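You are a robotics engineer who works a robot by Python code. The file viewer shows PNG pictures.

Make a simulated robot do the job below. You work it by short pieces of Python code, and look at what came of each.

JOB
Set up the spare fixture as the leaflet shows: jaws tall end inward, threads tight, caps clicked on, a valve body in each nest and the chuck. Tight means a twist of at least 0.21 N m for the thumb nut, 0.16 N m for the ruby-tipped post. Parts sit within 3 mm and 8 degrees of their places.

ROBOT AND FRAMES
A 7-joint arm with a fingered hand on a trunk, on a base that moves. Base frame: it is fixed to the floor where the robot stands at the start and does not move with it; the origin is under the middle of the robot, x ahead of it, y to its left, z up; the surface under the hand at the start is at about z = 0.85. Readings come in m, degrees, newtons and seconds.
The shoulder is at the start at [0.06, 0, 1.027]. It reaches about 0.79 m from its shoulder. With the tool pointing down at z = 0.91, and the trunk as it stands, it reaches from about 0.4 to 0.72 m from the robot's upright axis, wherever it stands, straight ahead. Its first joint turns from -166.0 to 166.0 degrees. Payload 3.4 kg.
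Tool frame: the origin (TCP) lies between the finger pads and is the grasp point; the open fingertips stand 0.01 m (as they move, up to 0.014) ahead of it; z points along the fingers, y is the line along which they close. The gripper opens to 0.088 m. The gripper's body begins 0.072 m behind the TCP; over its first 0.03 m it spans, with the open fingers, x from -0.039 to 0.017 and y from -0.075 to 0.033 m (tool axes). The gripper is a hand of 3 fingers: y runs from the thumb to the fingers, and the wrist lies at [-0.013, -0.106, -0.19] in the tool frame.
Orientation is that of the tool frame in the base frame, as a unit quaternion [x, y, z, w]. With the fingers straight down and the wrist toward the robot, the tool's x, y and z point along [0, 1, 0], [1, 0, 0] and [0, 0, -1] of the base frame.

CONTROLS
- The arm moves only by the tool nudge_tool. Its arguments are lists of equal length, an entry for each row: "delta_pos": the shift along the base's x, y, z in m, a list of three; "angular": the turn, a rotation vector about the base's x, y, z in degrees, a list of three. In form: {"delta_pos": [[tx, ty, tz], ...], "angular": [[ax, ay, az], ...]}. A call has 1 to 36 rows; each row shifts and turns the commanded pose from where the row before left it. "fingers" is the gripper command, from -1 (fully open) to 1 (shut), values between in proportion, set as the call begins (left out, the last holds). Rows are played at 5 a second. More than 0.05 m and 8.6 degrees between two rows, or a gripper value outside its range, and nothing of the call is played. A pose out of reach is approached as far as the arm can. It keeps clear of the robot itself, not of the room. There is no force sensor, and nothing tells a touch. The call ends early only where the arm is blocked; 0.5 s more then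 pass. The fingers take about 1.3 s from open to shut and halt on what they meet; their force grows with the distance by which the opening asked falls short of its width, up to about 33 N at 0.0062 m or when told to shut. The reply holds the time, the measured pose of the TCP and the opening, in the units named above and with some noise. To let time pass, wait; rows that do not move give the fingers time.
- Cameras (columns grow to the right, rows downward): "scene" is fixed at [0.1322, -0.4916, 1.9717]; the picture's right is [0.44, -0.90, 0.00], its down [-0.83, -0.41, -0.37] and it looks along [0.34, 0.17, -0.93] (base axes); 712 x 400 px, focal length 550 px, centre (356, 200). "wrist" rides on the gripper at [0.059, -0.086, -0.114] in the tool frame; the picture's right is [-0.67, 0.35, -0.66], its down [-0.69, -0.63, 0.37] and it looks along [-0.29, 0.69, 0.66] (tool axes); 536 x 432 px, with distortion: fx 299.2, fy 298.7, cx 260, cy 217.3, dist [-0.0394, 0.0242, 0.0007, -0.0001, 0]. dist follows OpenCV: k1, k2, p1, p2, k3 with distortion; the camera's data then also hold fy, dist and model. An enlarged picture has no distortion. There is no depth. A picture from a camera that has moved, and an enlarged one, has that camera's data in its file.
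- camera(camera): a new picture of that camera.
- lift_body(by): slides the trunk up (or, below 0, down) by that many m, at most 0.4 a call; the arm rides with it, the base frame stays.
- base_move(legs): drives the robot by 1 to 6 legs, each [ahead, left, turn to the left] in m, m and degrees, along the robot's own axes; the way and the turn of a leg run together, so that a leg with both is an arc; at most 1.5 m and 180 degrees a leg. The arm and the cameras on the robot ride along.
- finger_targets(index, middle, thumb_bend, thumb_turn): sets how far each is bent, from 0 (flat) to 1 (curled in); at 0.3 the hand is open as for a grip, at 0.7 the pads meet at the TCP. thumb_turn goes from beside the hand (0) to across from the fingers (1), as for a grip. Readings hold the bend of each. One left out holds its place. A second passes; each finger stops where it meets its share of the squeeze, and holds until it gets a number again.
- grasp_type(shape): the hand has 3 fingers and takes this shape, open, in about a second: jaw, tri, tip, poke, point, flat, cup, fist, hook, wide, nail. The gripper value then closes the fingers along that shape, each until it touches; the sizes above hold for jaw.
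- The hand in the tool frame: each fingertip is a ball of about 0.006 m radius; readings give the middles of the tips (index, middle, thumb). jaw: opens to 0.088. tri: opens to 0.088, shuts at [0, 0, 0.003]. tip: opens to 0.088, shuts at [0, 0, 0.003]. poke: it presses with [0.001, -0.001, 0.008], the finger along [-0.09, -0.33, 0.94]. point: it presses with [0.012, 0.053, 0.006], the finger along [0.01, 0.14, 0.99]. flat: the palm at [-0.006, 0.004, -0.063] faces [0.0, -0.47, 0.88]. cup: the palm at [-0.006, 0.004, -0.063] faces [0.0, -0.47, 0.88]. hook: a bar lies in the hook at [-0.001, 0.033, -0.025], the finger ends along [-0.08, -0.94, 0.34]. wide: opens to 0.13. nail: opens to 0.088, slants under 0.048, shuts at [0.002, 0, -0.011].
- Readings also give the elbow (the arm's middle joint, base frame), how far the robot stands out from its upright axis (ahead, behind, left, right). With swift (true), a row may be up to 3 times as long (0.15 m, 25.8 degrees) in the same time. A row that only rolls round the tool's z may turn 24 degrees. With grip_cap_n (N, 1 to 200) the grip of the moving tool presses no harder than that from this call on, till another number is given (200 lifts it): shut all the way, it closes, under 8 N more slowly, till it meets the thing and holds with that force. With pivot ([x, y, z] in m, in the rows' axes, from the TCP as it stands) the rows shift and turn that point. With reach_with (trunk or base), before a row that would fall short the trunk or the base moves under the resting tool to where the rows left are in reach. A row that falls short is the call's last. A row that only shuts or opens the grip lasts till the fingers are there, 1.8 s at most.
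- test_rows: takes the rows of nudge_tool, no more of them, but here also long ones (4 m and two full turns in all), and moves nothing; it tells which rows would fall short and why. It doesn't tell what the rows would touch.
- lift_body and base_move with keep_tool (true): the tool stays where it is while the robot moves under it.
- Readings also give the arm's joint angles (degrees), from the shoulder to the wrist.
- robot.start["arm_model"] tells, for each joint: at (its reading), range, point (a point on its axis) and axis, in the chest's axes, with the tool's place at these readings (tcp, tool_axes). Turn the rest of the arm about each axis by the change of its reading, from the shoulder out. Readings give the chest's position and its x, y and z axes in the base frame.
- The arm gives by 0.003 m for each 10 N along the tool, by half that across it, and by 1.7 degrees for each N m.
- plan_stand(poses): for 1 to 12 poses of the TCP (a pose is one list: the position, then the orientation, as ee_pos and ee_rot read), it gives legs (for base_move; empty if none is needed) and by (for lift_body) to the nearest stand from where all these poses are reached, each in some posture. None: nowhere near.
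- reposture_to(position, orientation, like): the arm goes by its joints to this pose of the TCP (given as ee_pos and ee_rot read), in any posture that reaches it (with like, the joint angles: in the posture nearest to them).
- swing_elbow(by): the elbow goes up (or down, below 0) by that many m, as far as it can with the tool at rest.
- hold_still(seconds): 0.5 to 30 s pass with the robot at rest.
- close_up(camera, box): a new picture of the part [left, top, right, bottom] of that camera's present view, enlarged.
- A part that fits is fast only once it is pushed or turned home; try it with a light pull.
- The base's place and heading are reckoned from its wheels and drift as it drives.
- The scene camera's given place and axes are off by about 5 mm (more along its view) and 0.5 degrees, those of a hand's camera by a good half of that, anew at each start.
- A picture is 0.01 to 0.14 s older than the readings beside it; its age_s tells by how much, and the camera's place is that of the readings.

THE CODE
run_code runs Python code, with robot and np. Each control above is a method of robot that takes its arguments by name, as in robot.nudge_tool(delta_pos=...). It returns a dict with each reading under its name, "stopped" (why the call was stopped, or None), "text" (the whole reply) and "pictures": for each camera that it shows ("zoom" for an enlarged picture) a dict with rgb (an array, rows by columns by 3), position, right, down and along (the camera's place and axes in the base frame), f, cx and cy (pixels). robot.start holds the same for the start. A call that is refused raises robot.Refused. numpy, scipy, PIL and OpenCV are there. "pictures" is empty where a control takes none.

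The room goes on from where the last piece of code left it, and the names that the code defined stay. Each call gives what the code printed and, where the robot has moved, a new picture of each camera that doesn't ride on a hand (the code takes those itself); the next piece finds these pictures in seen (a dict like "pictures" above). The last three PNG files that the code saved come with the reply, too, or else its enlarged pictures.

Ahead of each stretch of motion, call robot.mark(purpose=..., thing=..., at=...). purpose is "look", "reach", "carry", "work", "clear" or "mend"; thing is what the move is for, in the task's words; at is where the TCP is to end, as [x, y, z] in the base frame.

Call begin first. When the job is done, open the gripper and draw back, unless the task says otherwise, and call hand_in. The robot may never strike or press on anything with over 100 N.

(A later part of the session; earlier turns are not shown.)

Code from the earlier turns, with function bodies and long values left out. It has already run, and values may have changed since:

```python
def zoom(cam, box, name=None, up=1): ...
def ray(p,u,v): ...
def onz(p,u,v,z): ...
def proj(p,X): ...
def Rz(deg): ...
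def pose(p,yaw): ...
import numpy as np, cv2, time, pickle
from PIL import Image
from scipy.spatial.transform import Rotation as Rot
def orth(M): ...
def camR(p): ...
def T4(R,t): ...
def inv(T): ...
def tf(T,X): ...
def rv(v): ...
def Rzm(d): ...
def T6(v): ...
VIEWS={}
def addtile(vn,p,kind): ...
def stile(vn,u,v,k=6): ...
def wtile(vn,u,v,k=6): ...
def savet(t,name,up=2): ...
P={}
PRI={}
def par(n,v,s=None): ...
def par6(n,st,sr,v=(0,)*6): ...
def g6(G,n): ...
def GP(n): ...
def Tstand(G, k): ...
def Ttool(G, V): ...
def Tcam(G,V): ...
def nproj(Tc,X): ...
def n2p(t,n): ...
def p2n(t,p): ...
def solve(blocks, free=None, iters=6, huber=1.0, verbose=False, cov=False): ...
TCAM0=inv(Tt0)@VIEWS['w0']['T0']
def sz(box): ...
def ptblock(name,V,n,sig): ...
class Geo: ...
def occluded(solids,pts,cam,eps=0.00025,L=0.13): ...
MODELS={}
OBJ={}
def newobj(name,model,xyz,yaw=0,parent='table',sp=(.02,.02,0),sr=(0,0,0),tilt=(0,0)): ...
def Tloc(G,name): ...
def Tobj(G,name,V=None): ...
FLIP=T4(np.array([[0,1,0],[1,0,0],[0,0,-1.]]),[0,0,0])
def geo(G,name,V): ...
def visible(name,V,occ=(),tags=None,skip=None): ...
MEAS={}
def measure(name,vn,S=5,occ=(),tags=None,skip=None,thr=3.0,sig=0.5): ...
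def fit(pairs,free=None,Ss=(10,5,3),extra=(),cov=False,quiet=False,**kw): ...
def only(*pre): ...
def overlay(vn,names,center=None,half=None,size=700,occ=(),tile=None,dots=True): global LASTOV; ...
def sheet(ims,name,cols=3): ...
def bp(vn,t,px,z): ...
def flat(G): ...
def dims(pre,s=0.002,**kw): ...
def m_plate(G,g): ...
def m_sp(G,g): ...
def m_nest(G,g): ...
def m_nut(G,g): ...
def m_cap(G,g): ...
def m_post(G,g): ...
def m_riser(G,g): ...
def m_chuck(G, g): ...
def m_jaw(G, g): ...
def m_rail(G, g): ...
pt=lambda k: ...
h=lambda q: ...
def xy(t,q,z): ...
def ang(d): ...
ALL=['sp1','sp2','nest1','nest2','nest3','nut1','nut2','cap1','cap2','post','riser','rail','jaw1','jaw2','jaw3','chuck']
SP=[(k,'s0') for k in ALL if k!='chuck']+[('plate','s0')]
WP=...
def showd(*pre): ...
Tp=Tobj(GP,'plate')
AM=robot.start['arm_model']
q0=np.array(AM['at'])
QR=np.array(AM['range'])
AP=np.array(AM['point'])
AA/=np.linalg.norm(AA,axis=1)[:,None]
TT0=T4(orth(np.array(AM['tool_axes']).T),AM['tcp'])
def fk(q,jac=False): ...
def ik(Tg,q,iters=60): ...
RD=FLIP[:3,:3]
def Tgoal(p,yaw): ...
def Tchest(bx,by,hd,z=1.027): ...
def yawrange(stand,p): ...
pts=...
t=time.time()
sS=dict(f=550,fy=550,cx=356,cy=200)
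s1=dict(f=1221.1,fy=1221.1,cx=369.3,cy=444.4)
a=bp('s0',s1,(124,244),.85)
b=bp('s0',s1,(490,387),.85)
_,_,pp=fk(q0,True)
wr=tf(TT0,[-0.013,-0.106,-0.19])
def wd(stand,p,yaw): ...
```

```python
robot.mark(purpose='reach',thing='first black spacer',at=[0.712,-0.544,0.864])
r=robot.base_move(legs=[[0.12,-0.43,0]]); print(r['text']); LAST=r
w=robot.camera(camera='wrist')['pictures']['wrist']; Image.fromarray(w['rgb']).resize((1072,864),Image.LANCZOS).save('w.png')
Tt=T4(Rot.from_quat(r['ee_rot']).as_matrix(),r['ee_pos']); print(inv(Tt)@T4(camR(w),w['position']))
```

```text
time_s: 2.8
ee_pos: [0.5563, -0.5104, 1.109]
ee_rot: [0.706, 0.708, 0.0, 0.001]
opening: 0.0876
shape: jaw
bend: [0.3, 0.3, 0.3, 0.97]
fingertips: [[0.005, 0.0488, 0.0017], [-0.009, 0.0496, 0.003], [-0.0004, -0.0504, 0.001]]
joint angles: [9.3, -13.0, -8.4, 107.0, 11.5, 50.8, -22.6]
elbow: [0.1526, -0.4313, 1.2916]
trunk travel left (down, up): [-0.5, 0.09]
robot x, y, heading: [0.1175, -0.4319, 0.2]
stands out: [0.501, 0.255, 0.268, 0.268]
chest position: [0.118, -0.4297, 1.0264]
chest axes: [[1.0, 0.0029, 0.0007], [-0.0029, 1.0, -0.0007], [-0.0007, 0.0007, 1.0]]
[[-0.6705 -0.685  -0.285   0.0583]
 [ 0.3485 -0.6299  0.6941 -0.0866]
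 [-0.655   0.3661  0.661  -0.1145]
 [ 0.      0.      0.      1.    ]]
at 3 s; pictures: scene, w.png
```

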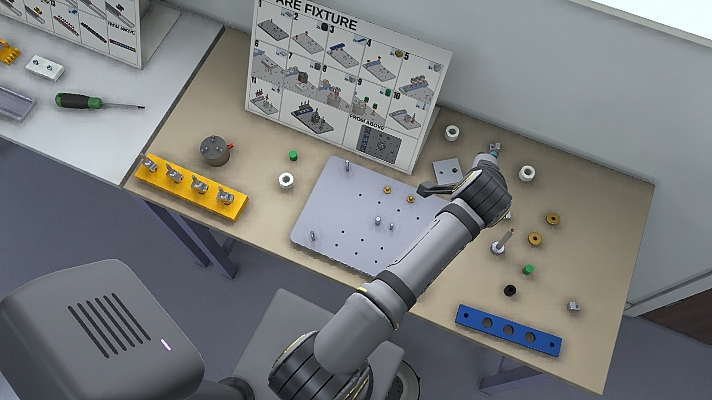

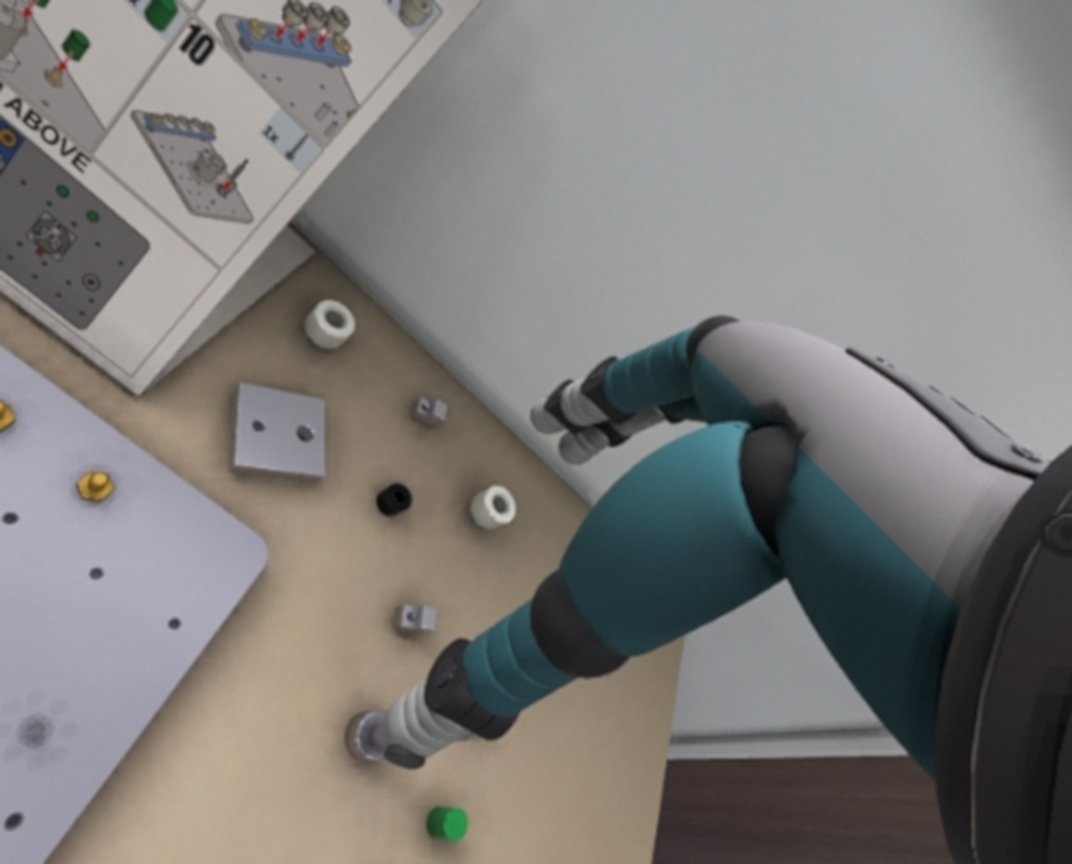

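```python
STAND=1; par6('B1',[.005,.005,.0005],[.05,.05,.5])
TC_S=[TCAM0.copy()]
TCAM0=TCAM0.copy(); TCAM0[:3,3]=[0.0587,-0.086,-0.1143]
VIEWS['w0']['Tt']=VIEWS['w0']['T0']@inv(TCAM0)
def handsolids(r):
    ft=np.array(r['fingertips']); so=[]
    for k in (0,1):
        a=ft[k]; b=np.array([a[0]+0.003*(1-2*k),0.5*a[1]+0.027,-0.035]); c=np.array([b[0],0.035,-0.065])
        so+=[('s',a,b,0.0085),('s',b,c,0.011)]
    a=ft[2]; b=np.array([0,0.6*a[1]-0.016,-0.028]); c=np.array([0,-0.025,-0.075])
    so+=[('s',a,b,0.0085),('s',b,c,0.014)]
    return so
def wdist(n):
    x,y=n; k1,k2,p1,p2=-0.0394,0.0242,0.0007,-0.0001; r2=x*x+y*y; k=1+k1*r2+k2*r2*r2
    return 260+299.2*(x*k+2*p1*x*y+p2*(r2+2*x*x)),217.3+298.7*(y*k+p1*(r2+2*y*y)+2*p2*x*y)
NV=[1]
def wview(pts=(),k=6,base=2.0):
    vn='w%d'%NV[0]; NV[0]+=1
    wtile(vn,268,216,1.0) if base else None
    V=VIEWS[vn]; V['Tt']=V['T0']@inv(TCAM0); V['stand']=STAND; V['read']={a:LAST[a] for a in('ee_pos','ee_rot','opening','fingertips','joint angles','bend')}; V['hand']=handsolids(LAST)
    V['cmd']=globals().get('CMD',np.eye(4)).copy()
    par6('V'+vn,.0003,.05)
    TC_S.append(inv(T4(Rot.from_quat(LAST['ee_rot']).as_matrix(),LAST['ee_pos']))@V['T0'])
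    for X in pts: wadd(vn,X,k)
    return vn
def wadd(vn,X,k=6):
    u,v=wdist(nproj(Tcam(GP,VIEWS[vn]),X))
    if -20<u<556 and -20<v<452: wtile(vn,u,v,k)
def sadd(vn,X,k=6):
    n=nproj(Tcam(GP,dict(kind='scene')),X); stile(vn,356+550*n[0],200+550*n[1],k)
def wp(name,loc=(0,0,0.01),V=None): return tf(Tobj(GP,name,V),loc)
v=wview([wp(k) for k in ['sp1','riser','nest2','nest3','jaw1','jaw2','cap2']]+[wp('plate',q) for q in [(.07,-.055,.02),(.045,-.11,.02),(-.02,-.112,.02),(-.05,-.13,.02)]])
for X in ([.5,.032,.87],[.4,.11,.89],[.4,0,.89]): sadd('s1',X)
stile('s1',450,190,5)
print(v,[ (t['f'],t['img'].shape) for t in VIEWS[v]['tiles']][:3])
savet(VIEWS['s1']['tiles'][1],'l1.png'); savet(VIEWS['s1']['tiles'][3],'l2.png')
sheet([overlay(v,[k],size=350) for k in ['sp1','riser','nest2','nest3','jaw1','jaw2','cap2','plate']],'l3.png',4)
```

```text
w1 [(294.4, (434, 536, 3)), (1788.6, (434, 536, 3)), (1770.3, (434, 536, 3))]
at 3 s; pictures: l1.png, l2.png, l3.png
```

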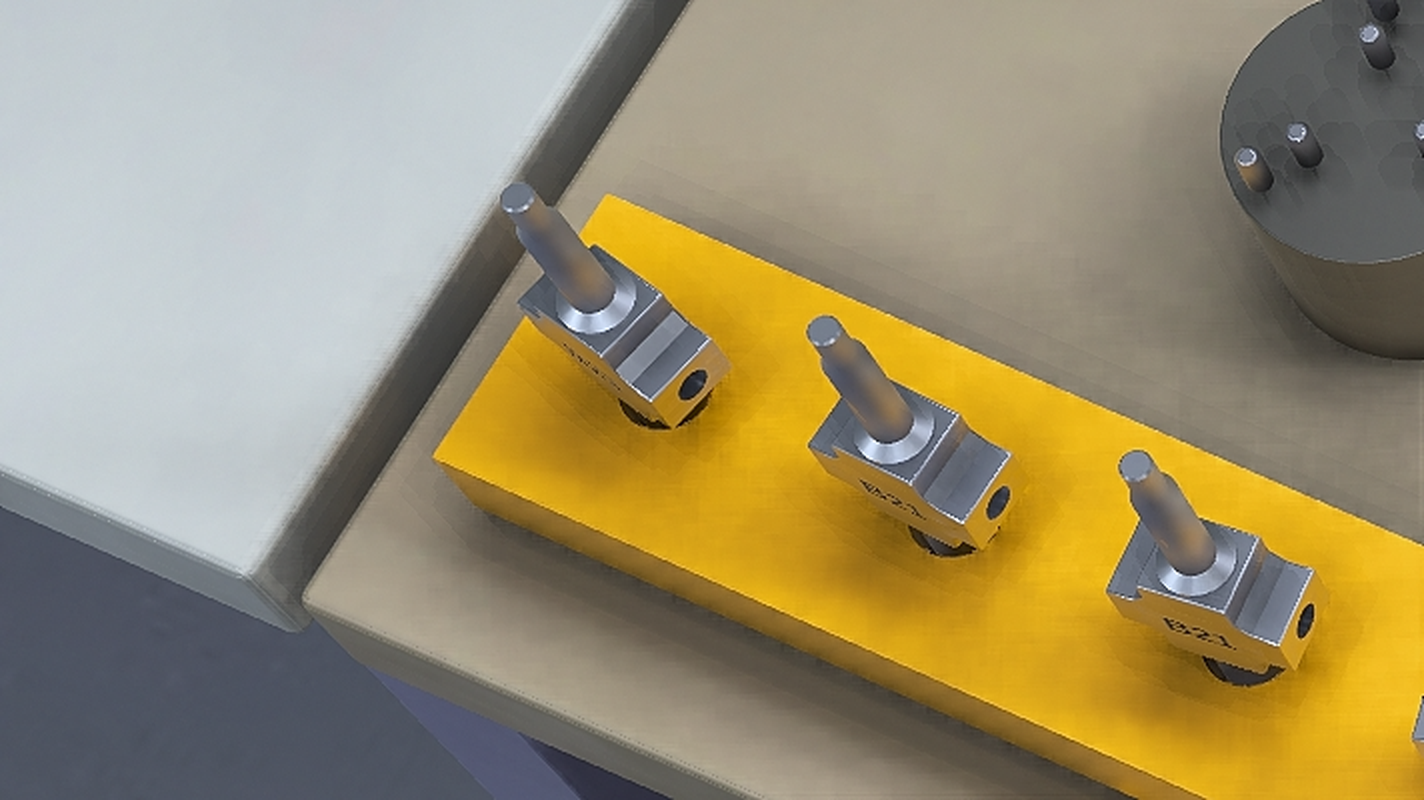

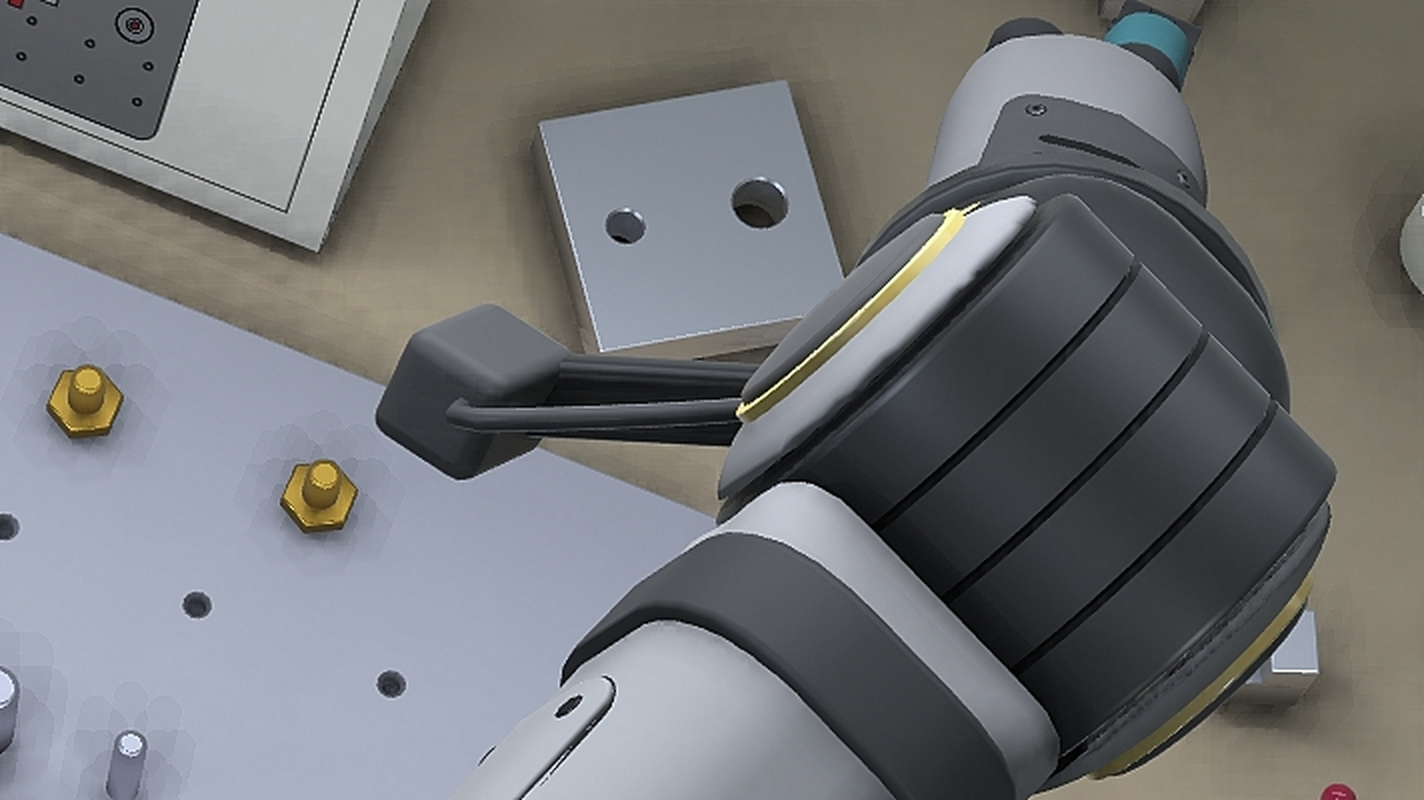

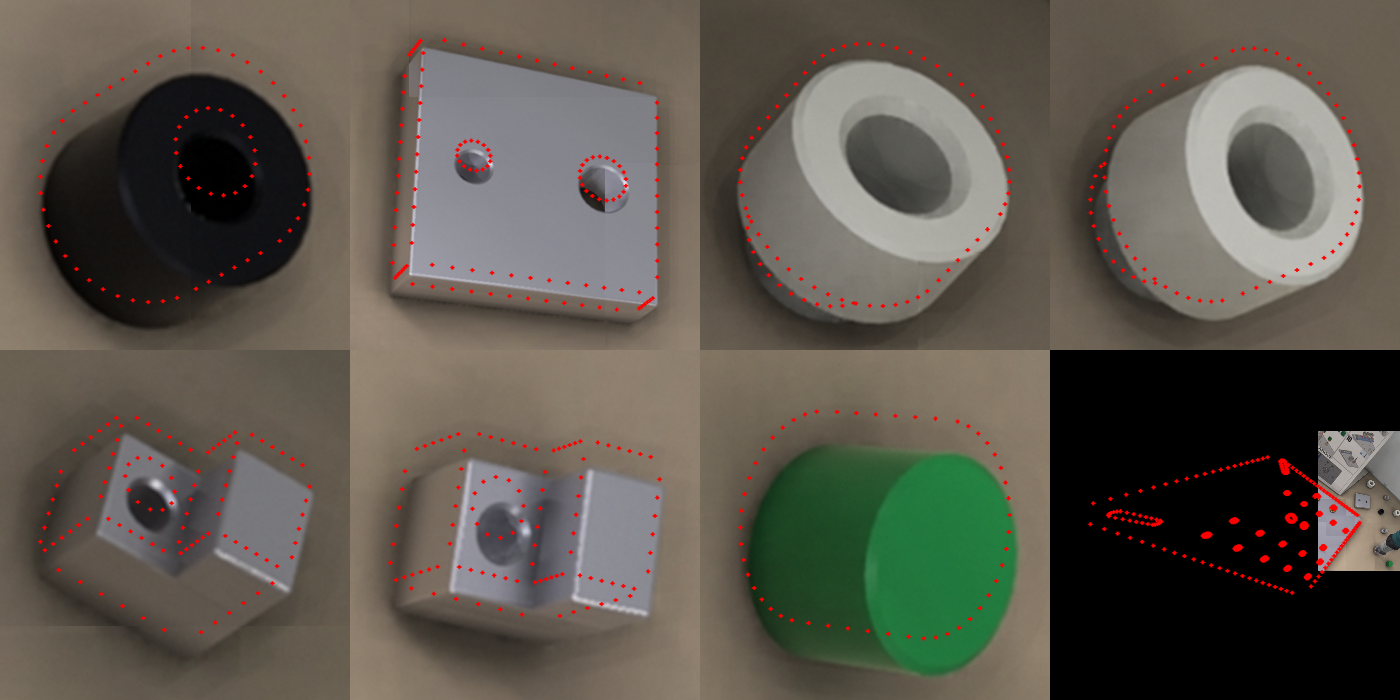

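```python
W1=[(k,'w1') for k in ['sp1','riser','nest2','nest3','jaw1','jaw2','cap2']]+[('plate','w1',dict(skip=['foot']))]
fit([p for p in W1 if p[0] in('sp1','nest2','nest3','cap2')],only('B1'),Ss=(20,12,6),quiet=True); print(g6(GP,'B1'))
P['pl.nh']=0.015;P['pl.sh']=0.045;P['pl.qh']=0.010
SP.append(('chuck','s1'))
fit(SP+WP+W1,Ss=(4,3,2),quiet=True)
def showd(*pre):
    for p in pre: print(p,{k.split('.')[1]:round(float(v)*1000,2) for k,v in P.items() if k.startswith(p+'.')})
def rep(pairs): print([(p[0],p[1],len(MEAS[p[:2]].M),round(float(np.median(np.abs(MEAS[p[:2]](GP)))*MEAS[p[:2]].sig),2)) for p in pairs if p[:2] in MEAS])
rep(SP+WP+W1)
showd('pl','sp','ne','nu','ca','po','ri','ch','ja','ra'); print(P['tz'],g6(GP,'S'),g6(GP,'H'),g6(GP,'B1'))
lib=r'''
# hand as spheres in the tool frame
def handspheres(gap):
    h=gap/2+0.006; S=[]
    def cap(a,b,r0,r1,n=5):
        for u in np.linspace(0,1,n): S.append(np.r_[np.array(a)*(1-u)+np.array(b)*u,r0*(1-u)+r1*u])
    for x,x2 in ((0.005,0.011),(-0.009,-0.014)):
        cap((x,h,0.007),(x2,0.5*h+0.027,-0.035),0.0062,0.010,7); cap((x2,0.5*h+0.027,-0.035),(x2,0.025,-0.07),0.010,0.011)
    cap((0,-h,0.006),(0,-0.6*h-0.018,-0.028),0.0062,0.011,7); cap((0,-0.6*h-0.018,-0.028),(0,-0.025,-0.075),0.011,0.016)
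    cap((-0.008,0.008,-0.085),(-0.011,-0.05,-0.1),0.026,0.03,4); cap((-0.013,-0.06,-0.125),(-0.013,-0.106,-0.19),0.043,0.05,3)
    cap((0.062,-0.092,-0.12),(0.0,-0.075,-0.15),0.022,0.012,4)
    return np.array(S)
BOUND=dict(sp=lambda:[('c',0,0,P['sp.r'],0,P['sp.h'])],post=lambda:[('c',0,0,P['po.r'],0,P['po.h']),('c',0,0,P['po.sr'],0,P['po.H']+.004)])
def solids_of(name):
    m=OBJ[name]['model']
    if m in BOUND: return BOUND[m]()
    g=Geo(np.array([1.,0,1])); MODELS[m](GP,g); return g.solids
def sdist(so,Q):
    if so[0]=='c':
        _,x,y,r,z0,z1=so; d=np.stack([np.hypot(Q[:,0]-x,Q[:,1]-y)-r,np.abs(Q[:,2]-(z0+z1)/2)-(z1-z0)/2],1)
    else:
        _,x0,x1,y0,y1,z0,z1=so; d=np.abs(Q-[(x0+x1)/2,(y0+y1)/2,(z0+z1)/2])-np.array([x1-x0,y1-y0,z1-z0])/2
    return np.linalg.norm(np.maximum(d,0),axis=1)+np.minimum(d.max(1),0)
LIVE=[]
def clearance(Ts,gap,ignore=(),held=None,n=4):
    S=handspheres(gap)
    if held is not None: S=np.r_[S,held]
    Q=np.concatenate([tf(T,S[:,:3]) for T in Ts]); R=np.tile(S[:,3],len(Ts)); out={}
    def put(k,d): i=int(np.argmin(d)); out[k]=(round(float(d[i])*1000,1),i//len(S),i%len(S))
    for nm in LIVE:
        if nm in ignore: continue
        L=tf(inv(Tobj(GP,nm)),Q); put(nm,np.min([sdist(so,L) for so in solids_of(nm)],0)-R)
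    put('table',Q[:,2]-P['tz']-R); put('wall',0.846-0.052*(Q[:,1]+0.38)-Q[:,0]-R)
    L=tf(inv(LEAF),Q); put('leaflet',sdist(('b',0,0.16,0,0.416,0,0.30),L)-R)
    return sorted(out.items(),key=lambda kv:kv[1][0])[:n]
LEAF=T4(Rzm(2.85)@rv([0,np.radians(32),0]),[0.653,-0.381,0.85])
def yawof(T): d=T[:3,1]; return np.degrees(np.arctan2(d[1],d[0]))
def curve(way,ds=0.002,rad=0.03):
    # way: list of (xyz,yaw); corners are rounded; returns dense array x,y,z,yaw
    W=np.array([np.r_[p,y] for p,y in way],float); K=np.r_[1,1,1,0.0005]; out=[W[0]]
    def line(a,b):
        n=max(2,int(np.linalg.norm((b-a)*np.r_[1,1,1,0.004])/ds)); out.extend(a+(b-a)*u for u in np.linspace(0,1,n)[1:])
    cur=W[0]
    for i in range(1,len(W)-1):
        l0=np.linalg.norm((W[i]-W[i-1])*K); l1=np.linalg.norm((W[i+1]-W[i])*K); r=min(rad,l0*0.5,l1*0.5)
        a=W[i]+(W[i-1]-W[i])*r/max(l0,1e-9); b=W[i]+(W[i+1]-W[i])*r/max(l1,1e-9); line(cur,a)
        out.extend((1-u)**2*a+2*u*(1-u)*W[i]+u*u*b for u in np.linspace(0,1,16)[1:]); cur=b
    line(cur,W[-1]); return np.array(out)
def timed(C,v=0.04,w=8.0,v0=0.012,acc=0.012):
    d=np.diff(C,axis=0); s=np.r_[0,np.cumsum(np.maximum(np.linalg.norm(d[:,:3],axis=1),np.abs(d[:,3])*v/w)+1e-12)]; L=s[-1]
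    v0=min(v0,v); n=1
    while True:
        st=np.minimum(np.minimum(v0+acc*np.arange(n),v0+acc*np.arange(n)[::-1]),v)
        if st.sum()>=L-1e-9: break
        n+=1
    u=np.cumsum(st)/st.sum()*L
    return np.stack([np.interp(u,s,C[:,i]) for i in range(4)],1)
'''
exec(lib); open('lib3.py','w').write(lib)
LIVE[:]=ALL+['plate']
for yaw in (-40,-20,0,20):
    print(yaw,clearance([Tgoal([*wp('sp1')[:2],0.8655],yaw)],0.04,ignore=['sp1']))
```

```text
[ 0.0028  0.0019 -0.0004  0.0588 -0.004  -0.0972]
[('sp1', 's0', 69, 0.16), ('sp2', 's0', 71, 0.2), ('nest1', 's0', 59, 0.09), ('nest2', 's0', 66, 0.18), ('nest3', 's0', 64, 0.15), ('nut1', 's0', 70, 0.33), ('nut2', 's0', 71, 0.3), ('cap1', 's0', 50, 0.15), ('cap2', 's0', 51, 0.21), ('post', 's0', 89, 0.17), ('riser', 's0', 123, 0.23), ('rail', 's0', 221, 0.13), ('jaw1', 's0', 96, 0.29), ('jaw2', 's0', 99, 0.29), ('jaw3', 's0', 87, 0.35), ('plate', 's0', 431, 0.14), ('chuck', 's1', 199, 0.23), ('sp1', 'w0', 71, 0.36), ('nest1', 'w0', 58, 0.09), ('nest3', 'w0', 74, 0.31), ('nut1', 'w0', 71, 0.3), ('nut2', 'w0', 66, 0.21), ('cap1', 'w0', 51, 0.17), ('jaw2', 'w0', 100, 0.43), ('chuck', 'w0', 182, 0.33), ('post', 'w0', 52, 0.4), ('plate', 'w0', 159, 0.25), ('riser', 'w0', 36, 0.41), ('sp1', 'w1', 70, 0.14), ('riser', 'w1', 122, 0.34), ('nest2', 'w1', 70, 0.12), ('nest3', 'w1', 71, 0.09), ('jaw1', 'w1', 90, 0.33), ('jaw2', 'w1', 95, 0.3), ('cap2', 'w1', 51, 0.15), ('plate', 'w1', 106, 0.17)]
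pl {'h': 17.29, 'a': 109.25, 'b': 149.17, 'x1': 45.02, 'x2': -47.63, 'x3': -79.54, 'y0': 49.99, 'dy': 44.85, 'hr': 3.03, 'sx': 87.5, 'sy': 99.86, 'sr': 3.77, 'sh': 44.12, 'pby': -9.83, 'psy': -40.73, 'px': 0.09, 'pbr': 5.41, 'psr': 3.4, 'ph': 27.83, 'qx': -19.64, 'qy': -111.47, 'qr': 3.0, 'qh': 8.69, 'nx': 77.72, 'ny1': 0.19, 'ny2': -54.55, 'nr': 3.79, 'nh': 16.0, 'nb': 4.5}
sp {'r': 10.86, 'h': 14.9, 'hr': 4.38}
ne {'r': 15.4, 'h': 28.88, 'z0': 10.72, 'sr': 9.61, 'hr': 7.2, 'ch': 0.62}
nu {'r': 13.63, 'h': 13.66, 'z0': 4.89, 'sr': 10.0, 'hr': 4.72}
ca {'r': 8.87, 'h': 21.04}
po {'r': 13.77, 'h': 17.05, 'sr': 5.9, 'sh': 104.98, 'H': 126.82, 'br': 3.29}
ri {'a': 28.72, 'b': 28.69, 'h': 12.79, 'yb': 14.78, 'ys': -16.14, 'rb': 5.85, 'rs': 3.85}
ch {'r': 28.65, 'h': 41.52, 'r1': 13.44, 'r2': 23.39, 'pr': 2.44, 'ph': 8.7}
ja {'a': 10.47, 'b': 7.28, 'h1': 12.36, 'h2': 20.14, 'xs': -0.19, 'hx': 4.83, 'hr': 3.42}
ra {'a': 104.42, 'b': 18.73, 'h': 11.89, 'sx': 87.66, 'sr': 5.05, 'nx': 43.82, 'nr': 10.82}
0.8499915805643427 [ 0.0006 -0.0017  0.0004 -0.0152  0.3596 -0.0758] [-0.0008  0.0007 -0.0007  0.077  -0.0846  0.3174] [ 0.0025  0.0019  0.      0.0049  0.0244 -0.1446]
-40 [('table', (2.3, 0, 0)), ('nest3', (23.2, 0, 17)), ('riser', (25.2, 0, 26)), ('jaw1', (46.0, 0, 4))]
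-20 [('table', (2.3, 0, 0)), ('nest3', (25.2, 0, 17)), ('riser', (33.3, 0, 26)), ('jaw1', (38.8, 0, 4))]
0 [('table', (2.3, 0, 0)), ('nest3', (33.9, 0, 16)), ('jaw1', (36.3, 0, 4)), ('post', (38.7, 0, 41))]
20 [('table', (2.3, 0, 0)), ('post', (30.9, 0, 41)), ('jaw1', (36.6, 0, 16)), ('jaw2', (41.5, 0, 27))]
at 3 s; pictures: none, as the robot has not moved
```

```python
lib=r'''
def cmdw(): return Tstand(GP,STAND)@CMD
def decomp(T):
    y=yawof(T); t=cv2.Rodrigues(T[:3,:3]@(Rzm(y)@RD).T)[0].ravel(); return T[:3,3].copy(),y,np.degrees(t)
YAW=[0.0]
def curyaw():
    y=yawof(cmdw()); return y+360*round((YAW[0]-y)/360)
def path(way,tilt=(0,0,0),v=0.04,w=8.0,v0=0.012,acc=0.012,rad=0.03,tiltby=1.0):
    p,y,t=decomp(cmdw()); y=curyaw()
    A=timed(curve([(p,y)]+list(way),rad=rad),v,w,v0,acc); n=len(A); tilt=np.array(tilt,float)
    Ts=[]
    for i,a in enumerate(A):
        u=min(1,(i+1)/(n*tiltby)); Ts.append(T4(rv(np.radians(t*(1-u)+tilt*u))@Rzm(a[3])@RD,a[:3]))
    return Ts
def rows(Ts):
    Si=inv(Tstand(GP,STAND)); c=CMD; dp=[];da=[]
    for T in Ts:
        T=Si@T; dp.append([round(float(x),6) for x in T[:3,3]-c[:3,3]]); da.append([round(float(x),4) for x in np.degrees(cv2.Rodrigues(T[:3,:3]@c[:3,:3].T)[0].ravel())]); c=T
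    return dp,da
def readT(r): return T4(Rot.from_quat(r['ee_rot']).as_matrix(),r['ee_pos'])
def perr(T,C): return np.r_[(T[:3,3]-C[:3,3])*1000,np.degrees(cv2.Rodrigues(T[:3,:3]@C[:3,:3].T)[0].ravel())]
LOG=[]
def play(dp,da,**kw):
    global CMD,LAST
    for i in range(0,len(dp),36):
        r=robot.nudge_tool(delta_pos=dp[i:i+36],angular=da[i:i+36],**kw); LAST=r
        for d,a in zip(dp[i:i+36],da[i:i+36]):
            CMD=T4(rv(np.radians(a))@CMD[:3,:3],CMD[:3,3]+d); YAW[0]+=a[2]
        LOG.append((CMD.copy(),{k:v for k,v in r.items() if k not in('pictures',)}))
        print('t',r['time_s'],'rows',len(dp[i:i+36]),'pos',r['ee_pos'],'yaw %.1f'%yawof(readT(r)),'err',np.round(perr(readT(r),CMD),2),'open',r['opening'],'q',r['joint angles'],'stop',r['stopped'])
        if r['stopped']: print(r['text']); raise RuntimeError('stopped')
    return r
def run(Ts,**kw): return play(*rows(Ts),**kw)
def test(Ts):
    dp,da=rows(Ts); print(len(dp),'rows:',robot.test_rows(delta_pos=dp[:36],angular=da[:36])['text'])
def fv(gap): return float(np.clip(1-2*gap/0.088,-1,1))
def grip(f,**kw):
    r=play([[0,0,0]],[[0,0,0]],fingers=f,**kw); print('tips',r['fingertips'],'bend',r['bend']); return r
def toolw(vn): return Ttool(GP,VIEWS[vn])
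def gpos(c,yaw,z,off=(-0.002,-0.0005)):
    # TCP so that the tool point off lies over c
    o=(Rzm(yaw)@RD)@np.r_[off,0]; return np.array([c[0]-o[0],c[1]-o[1],z])
'''
exec(lib); open('lib4.py','w').write(lib)
CMD=VIEWS['w1']['Tt'].copy(); print(decomp(CMD))
g=gpos(wp('sp1'),-20,0.8655)
Ts=path([(g+[0,0,0.10],-20),(g+[0,0,0.035],-20)],rad=0.06); print(clearance(Ts,0.06,['sp1'])); test(Ts)
r=run(Ts,fingers=fv(0.038)); print(r['text'])
v=wview([wp('sp1')],k=5); 
for k in ['riser','jaw1','nest2','nest3']: wadd(v,wp(k),4)
savet(VIEWS[v]['tiles'][0],'l1.png')
sheet([overlay(v,[k],size=400) for k in ['sp1','riser','jaw1','nest2','nest3']],'l2.png',3)
print(perr(VIEWS[v]['Tt'],CMD))
```

```text
(array([ 0.5557, -0.5109,  1.1092]), np.float64(0.0920465978920592), array([-0.0447, -0.0921, -0.    ]))
[('nest3', (33.2, 9, 12)), ('table', (37.3, 9, 0)), ('riser', (42.3, 9, 24)), ('jaw1', (44.4, 9, 0))]
10 rows: every row is in reach
fingertips at the last pose, as now bent (base frame): [[0.76, -0.557, 0.899], [0.756, -0.57, 0.898], [0.665, -0.528, 0.9]]
t 5.9 rows 10 pos [0.7111, -0.5447, 0.9018] yaw -19.8 err [ 0.25 -0.88  1.24 -0.09 -0.04  0.06] open 0.0384 q [4.5, 30.6, -9.7, 93.2, -1.0, 19.9, 9.6] stop None
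time_s: 5.9
ee_pos: [0.7111, -0.5447, 0.9018]
ee_rot: [0.818, 0.575, 0.0, 0.001]
opening: 0.0384
shape: jaw
bend: [0.53, 0.53, 0.52, 1.0]
fingertips: [[0.005, 0.0245, 0.0039], [-0.0092, 0.0248, 0.0025], [0.0002, -0.0263, 0.0022]]
joint angles: [4.5, 30.6, -9.7, 93.2, -1.0, 19.9, 9.6]
elbow: [0.3377, -0.4483, 1.2348]
joints allow a turn about the tool's z of: [90.0, -90.0]
trunk travel left (down, up): [-0.5, 0.09]
robot x, y, heading: [0.1174, -0.4318, 0.2]
stands out: [0.644, 0.255, 0.268, 0.268]
chest position: [0.1185, -0.4299, 1.0264]
chest axes: [[1.0, 0.0029, 0.0001], [-0.0029, 1.0, -0.0004], [-0.0001, 0.0004, 1.0]]
[ 1.6983 -1.9912  1.187  -0.0241  0.0172  0.058 ]
at 6 s; pictures: scene, l1.png, l2.png
```

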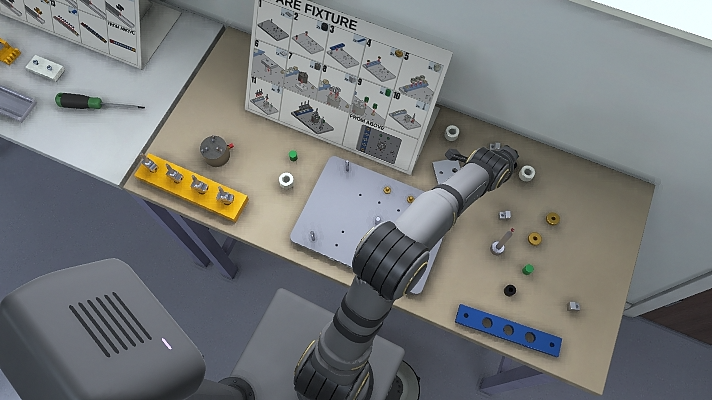

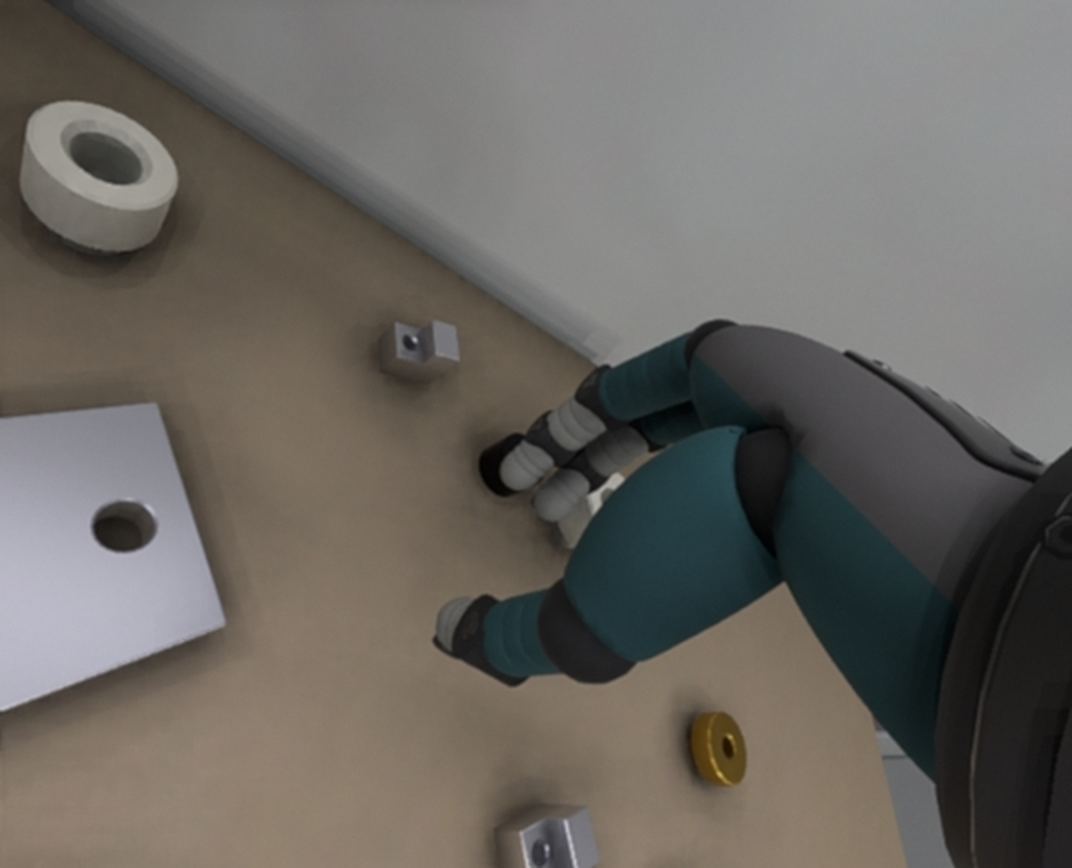

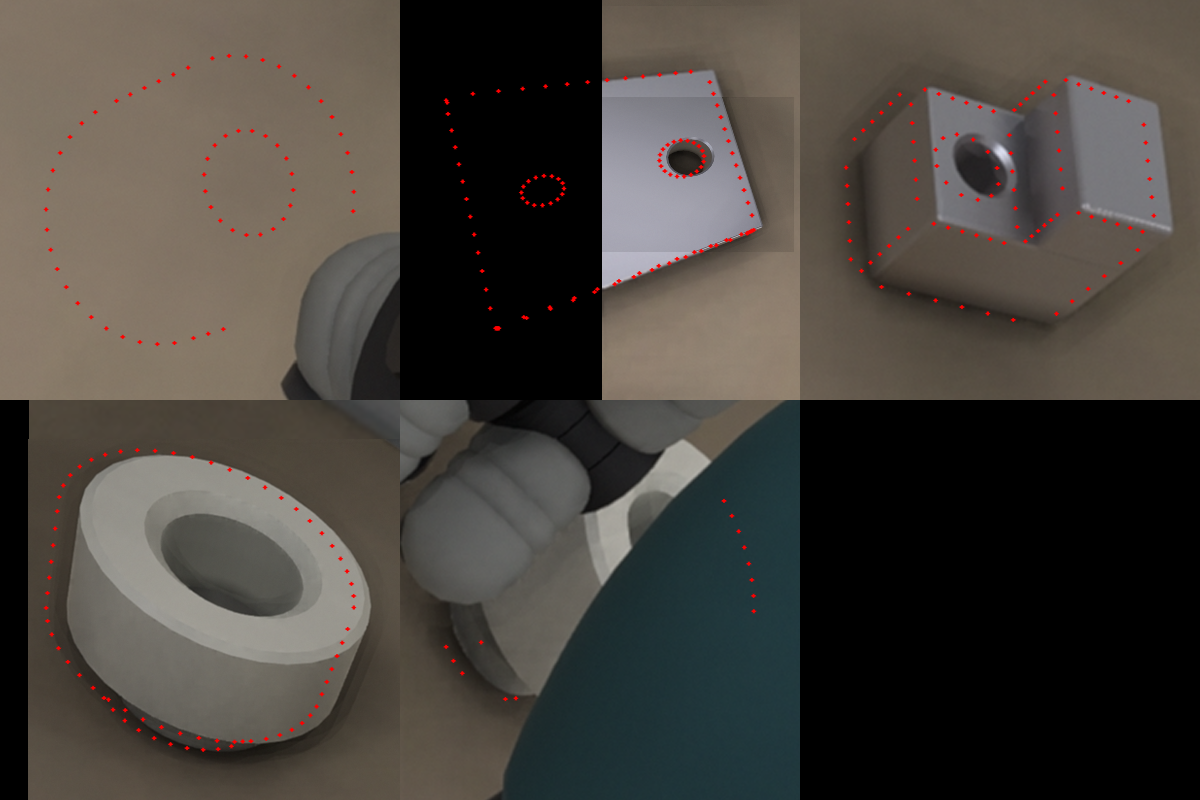

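```python
t=wtile(v,255,232,5); savet(t,'l1.png')
print(np.array([T[:3,3] for T in Ts]))
print(wp('sp1'),g6(GP,'sp1'))
savet(stile('s2',490,175,5),'l2.png')
for z in (0.85,0.857,0.865): print(bp(v,VIEWS[v]['tiles'][0],(505/2,465/2),z))
```

```text
[[ 0.5658 -0.5107  1.1019]
 [ 0.5816 -0.5141  1.0873]
 [ 0.6052 -0.5192  1.0654]
 [ 0.6314 -0.5248  1.0411]
 [ 0.6577 -0.5305  1.0168]
 [ 0.6839 -0.5361  0.9924]
 [ 0.7062 -0.5409  0.9647]
 [ 0.713  -0.5424  0.9331]
 [ 0.713  -0.5424  0.9114]
 [ 0.713  -0.5424  0.9005]]
[ 0.7118 -0.5441  0.86  ] [ 0.7118 -0.5441  0.      0.      0.      0.    ]
[ 0.7756 -0.5794  0.85  ]
[ 0.7704 -0.5743  0.857 ]
[ 0.7645 -0.5685  0.865 ]
at 6 s; pictures: l1.png, l2.png
```

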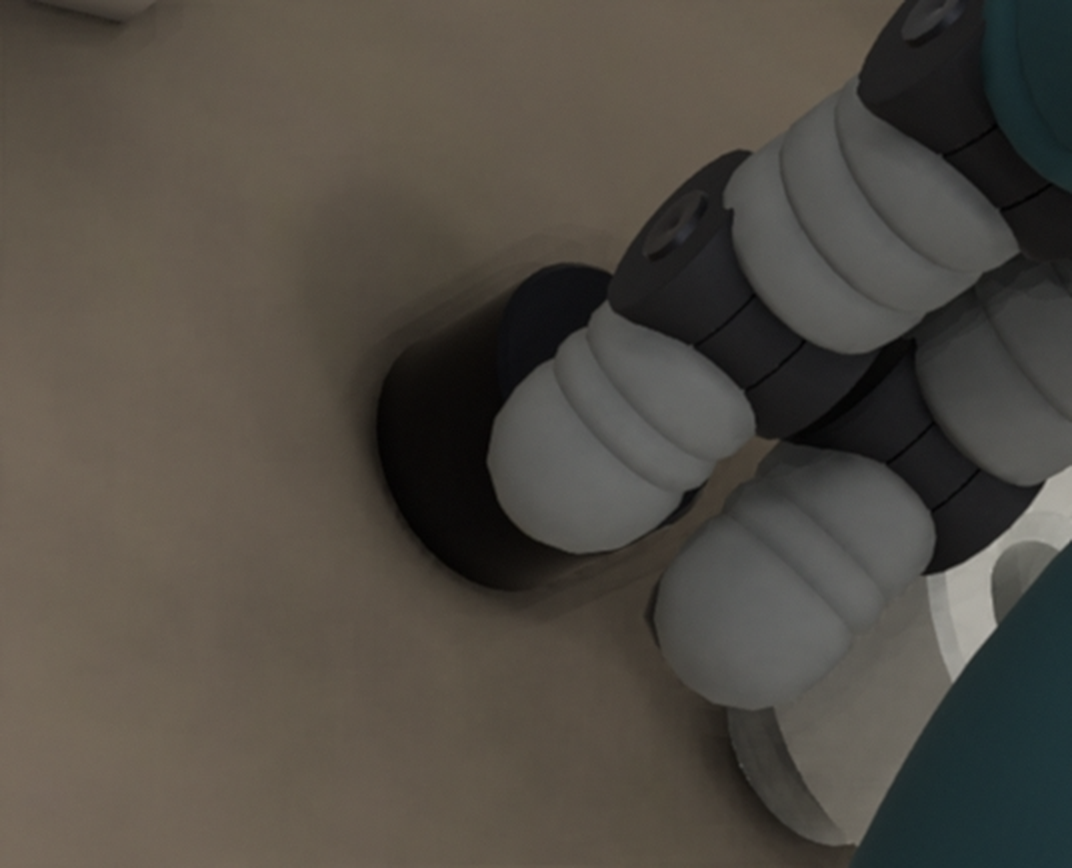

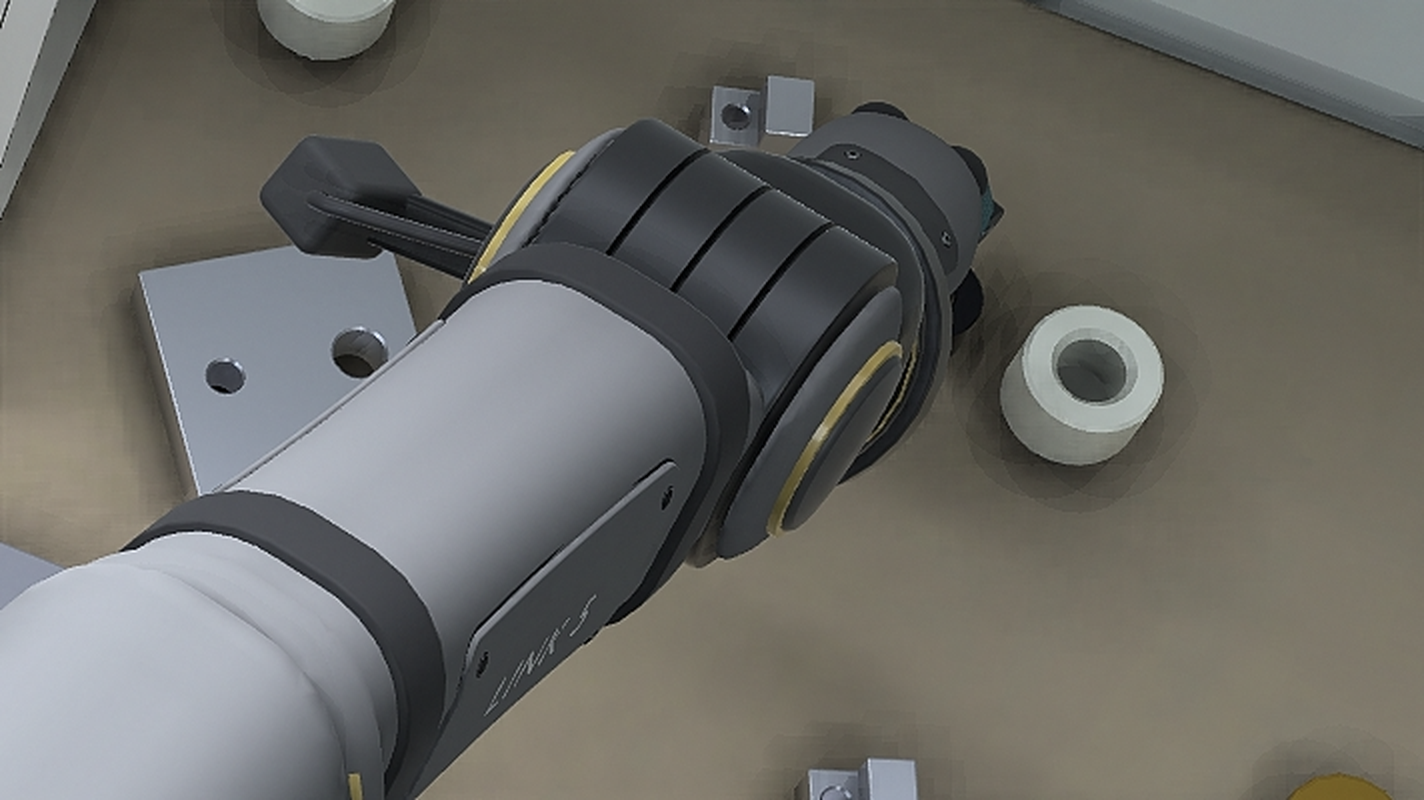

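```python
for vn in ('w0','w1','w2'):
    for i in range(6): PRI[f'V{vn}.{i}']=(0,0.0007 if i<3 else 0.06)
wadd(v,wp('jaw2'),4); wadd(v,wp('nut2'),5)
W2=[('riser','w2'),('jaw1','w2'),('nest2','w2'),('nut2','w2'),('jaw2','w2')]
fit(W2,only('Vw2'),Ss=(20,12,6,3)); print(g6(GP,'Vw2'))
newobj('sp1b','sp',[0.7704,-0.5743,0])
t=VIEWS['w2']['tiles'][6]
# hand-picked outline points of the partly hidden spacer
def outline_block(name,vn,t,pxs,sig=1.0):
    V=VIEWS[vn]; M=p2n(t,np.array(pxs,float))
    def b(G):
        g,To,Tc=geo(G,name,V); p,tt,vv=g.out(); n=nproj(Tc,tf(To,p)); hull=cv2.convexHull((n*t['f']).astype(np.float32),returnPoints=False).ravel(); H=n[hull]*t['f']
        E=np.roll(H,-1,0)-H; N=np.stack([E[:,1],-E[:,0]],1)/np.linalg.norm(E,axis=1)[:,None]; N*=np.sign(((H-H.mean(0))*N).sum(1))[:,None]
        return (((M*t['f'])[:,None]-H[None])*N[None]).sum(-1).max(1)/sig
    return b
ob=outline_block('sp1b','w2',t,np.array([(378,425),(390,495),(440,560),(500,589),(400,358),(480,308),(570,264),(550,576),(690,508)])/2)
solve([ob],only('sp1b'),iters=10,huber=10); print(g6(GP,'sp1b'),ob(GP))
fit([('sp1b','w2',dict(skip=['hole']))],only('sp1b'),Ss=(3,2)); print(g6(GP,'sp1b'))
sheet([overlay(v,[k],size=400) for k in ['sp1b','riser','jaw1','nest2','nest3','nut2']]+[overlay('s2',[k],size=400) for k in ['sp1b','nest3']],'l2.png',4)
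print('true-cmd',perr(toolw('w2'),cmdw()),'true-read',perr(toolw('w2'),Tstand(GP,1)@readT(LAST)))
```

```text
('riser', 'w2') n 60 / 60 med|r| 0.32 px inl 0.90
('jaw1', 'w2') n 97 / 102 med|r| 0.43 px inl 0.81
('nest2', 'w2') n 70 / 70 med|r| 0.26 px inl 0.99
('nut2', 'w2') n 70 / 70 med|r| 0.52 px inl 0.76
('jaw2', 'w2') n 66 / 68 med|r| 0.42 px inl 0.77
[ 0.0013 -0.0018  0.0001 -0.0113 -0.0115  0.0947]
[ 0.7703 -0.5755  0.      0.      0.      0.    ] [-0.5388  1.0737  0.1042 -0.1724 -0.7835 -1.5321 -0.0681 -2.303  -0.1357]
('sp1b', 'w2') n 20 / 20 med|r| 0.21 px inl 0.90
[ 0.7702 -0.5755  0.      0.      0.      0.    ]
true-cmd [ 0.4121 -0.155   1.1231 -0.0388  0.0105 -0.0367] true-read [ 0.1656  0.7208 -0.1134  0.0502  0.0518 -0.1014]
at 6 s; pictures: l2.png
```

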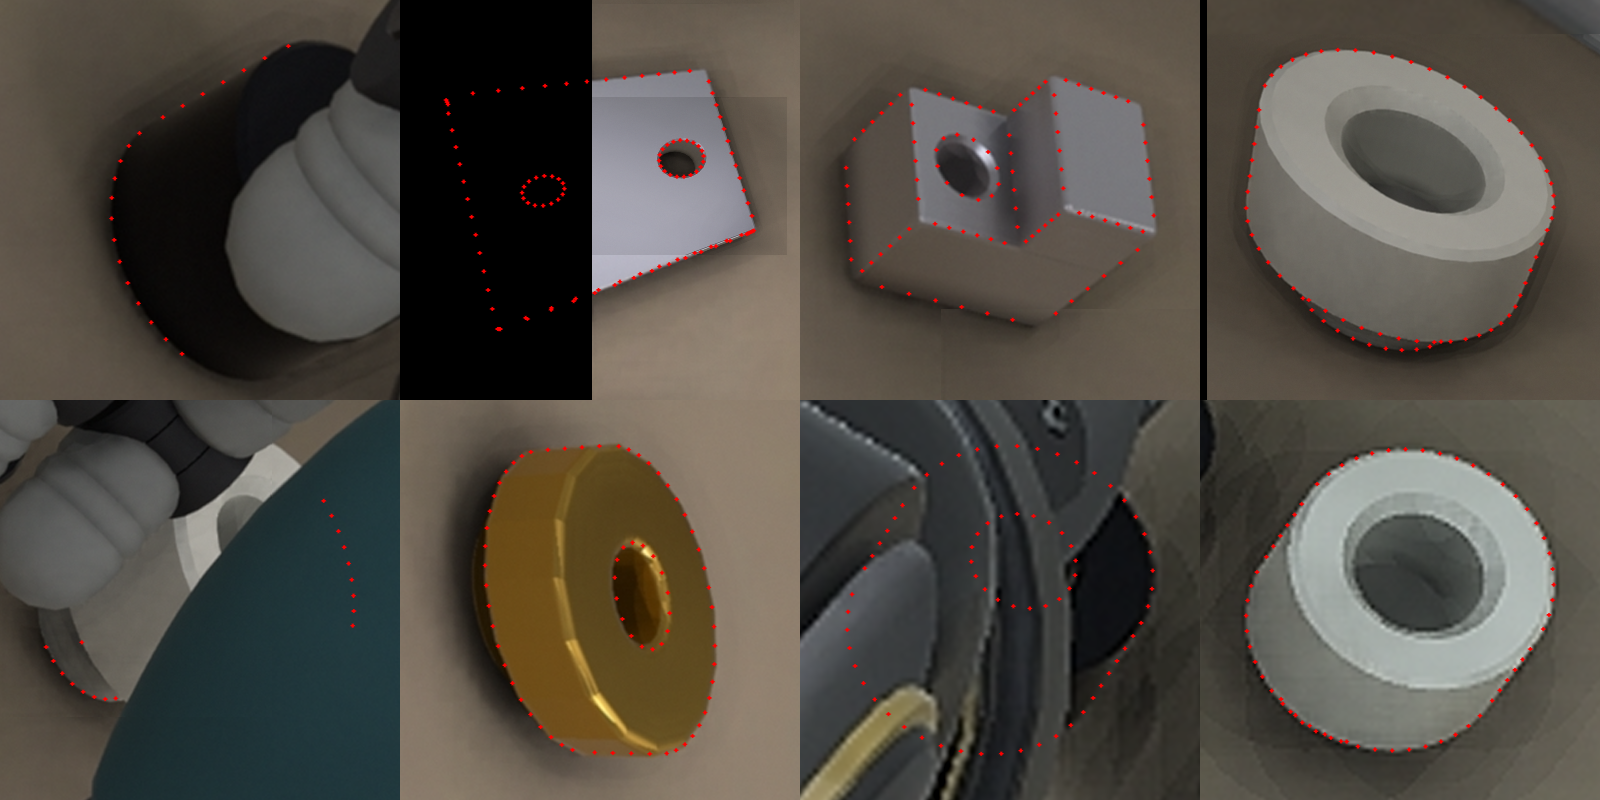

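```python
LIVE[LIVE.index('sp1')]='sp1b'
def handspheres(gap):
    h=gap/2+0.006; S=[]
    def cap(a,b,r0,r1,n=5):
        for u in np.linspace(0,1,n): S.append(np.r_[np.array(a)*(1-u)+np.array(b)*u,r0*(1-u)+r1*u])
    for x,x2 in ((0.005,0.011),(-0.009,-0.014)):
        cap((x,h,0.0035),(x2,0.5*h+0.027,-0.035),0.0062,0.010,7); cap((x2,0.5*h+0.027,-0.035),(x2,0.025,-0.07),0.010,0.011)
    cap((0,-h,0.003),(0,-0.6*h-0.018,-0.028),0.0068,0.011,7); cap((0,-0.6*h-0.018,-0.028),(0,-0.025,-0.075),0.011,0.016)
    cap((-0.008,0.008,-0.085),(-0.011,-0.05,-0.1),0.026,0.03,4); cap((-0.013,-0.06,-0.125),(-0.013,-0.106,-0.19),0.043,0.05,3)
    cap((0.062,-0.092,-0.12),(0.0,-0.075,-0.15),0.022,0.012,4)
    return np.array(S)
g=gpos(wp('sp1b'),-15,0.8612)
robot.mark(purpose='reach',thing='first black spacer',at=list(map(float,g)))
Ts=path([(g+[0,0,0.038],-15),(g,-15)],v=0.02,v0=0.006,acc=0.006,rad=0.018); print(clearance(Ts,0.038)); test(Ts)
r=run(Ts)
v=wview([wp('sp1b')],k=5); wadd(v,wp('jaw1'),4)
savet(VIEWS[v]['tiles'][0],'l1.png')
sheet([overlay(v,[k],size=500) for k in ['sp1b','jaw1']],'l2.png',3)
```

```text
[('table', (1.4, 7, 24)), ('sp1b', (6.9, 6, 24)), ('nest3', (18.0, 5, 12)), ('jaw1', (31.9, 7, 2))]
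8 rows: every row is in reach
fingertips at the last pose, as now bent (base frame): [[0.796, -0.578, 0.859], [0.792, -0.591, 0.859], [0.745, -0.57, 0.86]]
t 8.0 rows 8 pos [0.7703, -0.5776, 0.8611] yaw -14.7 err [ 1.15 -2.59 -0.19  0.12  0.25  0.15] open 0.0384 q [14.6, 48.3, -1.1, 71.0, 2.3, 24.0, -2.0] stop None
at 8 s; pictures: scene, l1.png, l2.png
```

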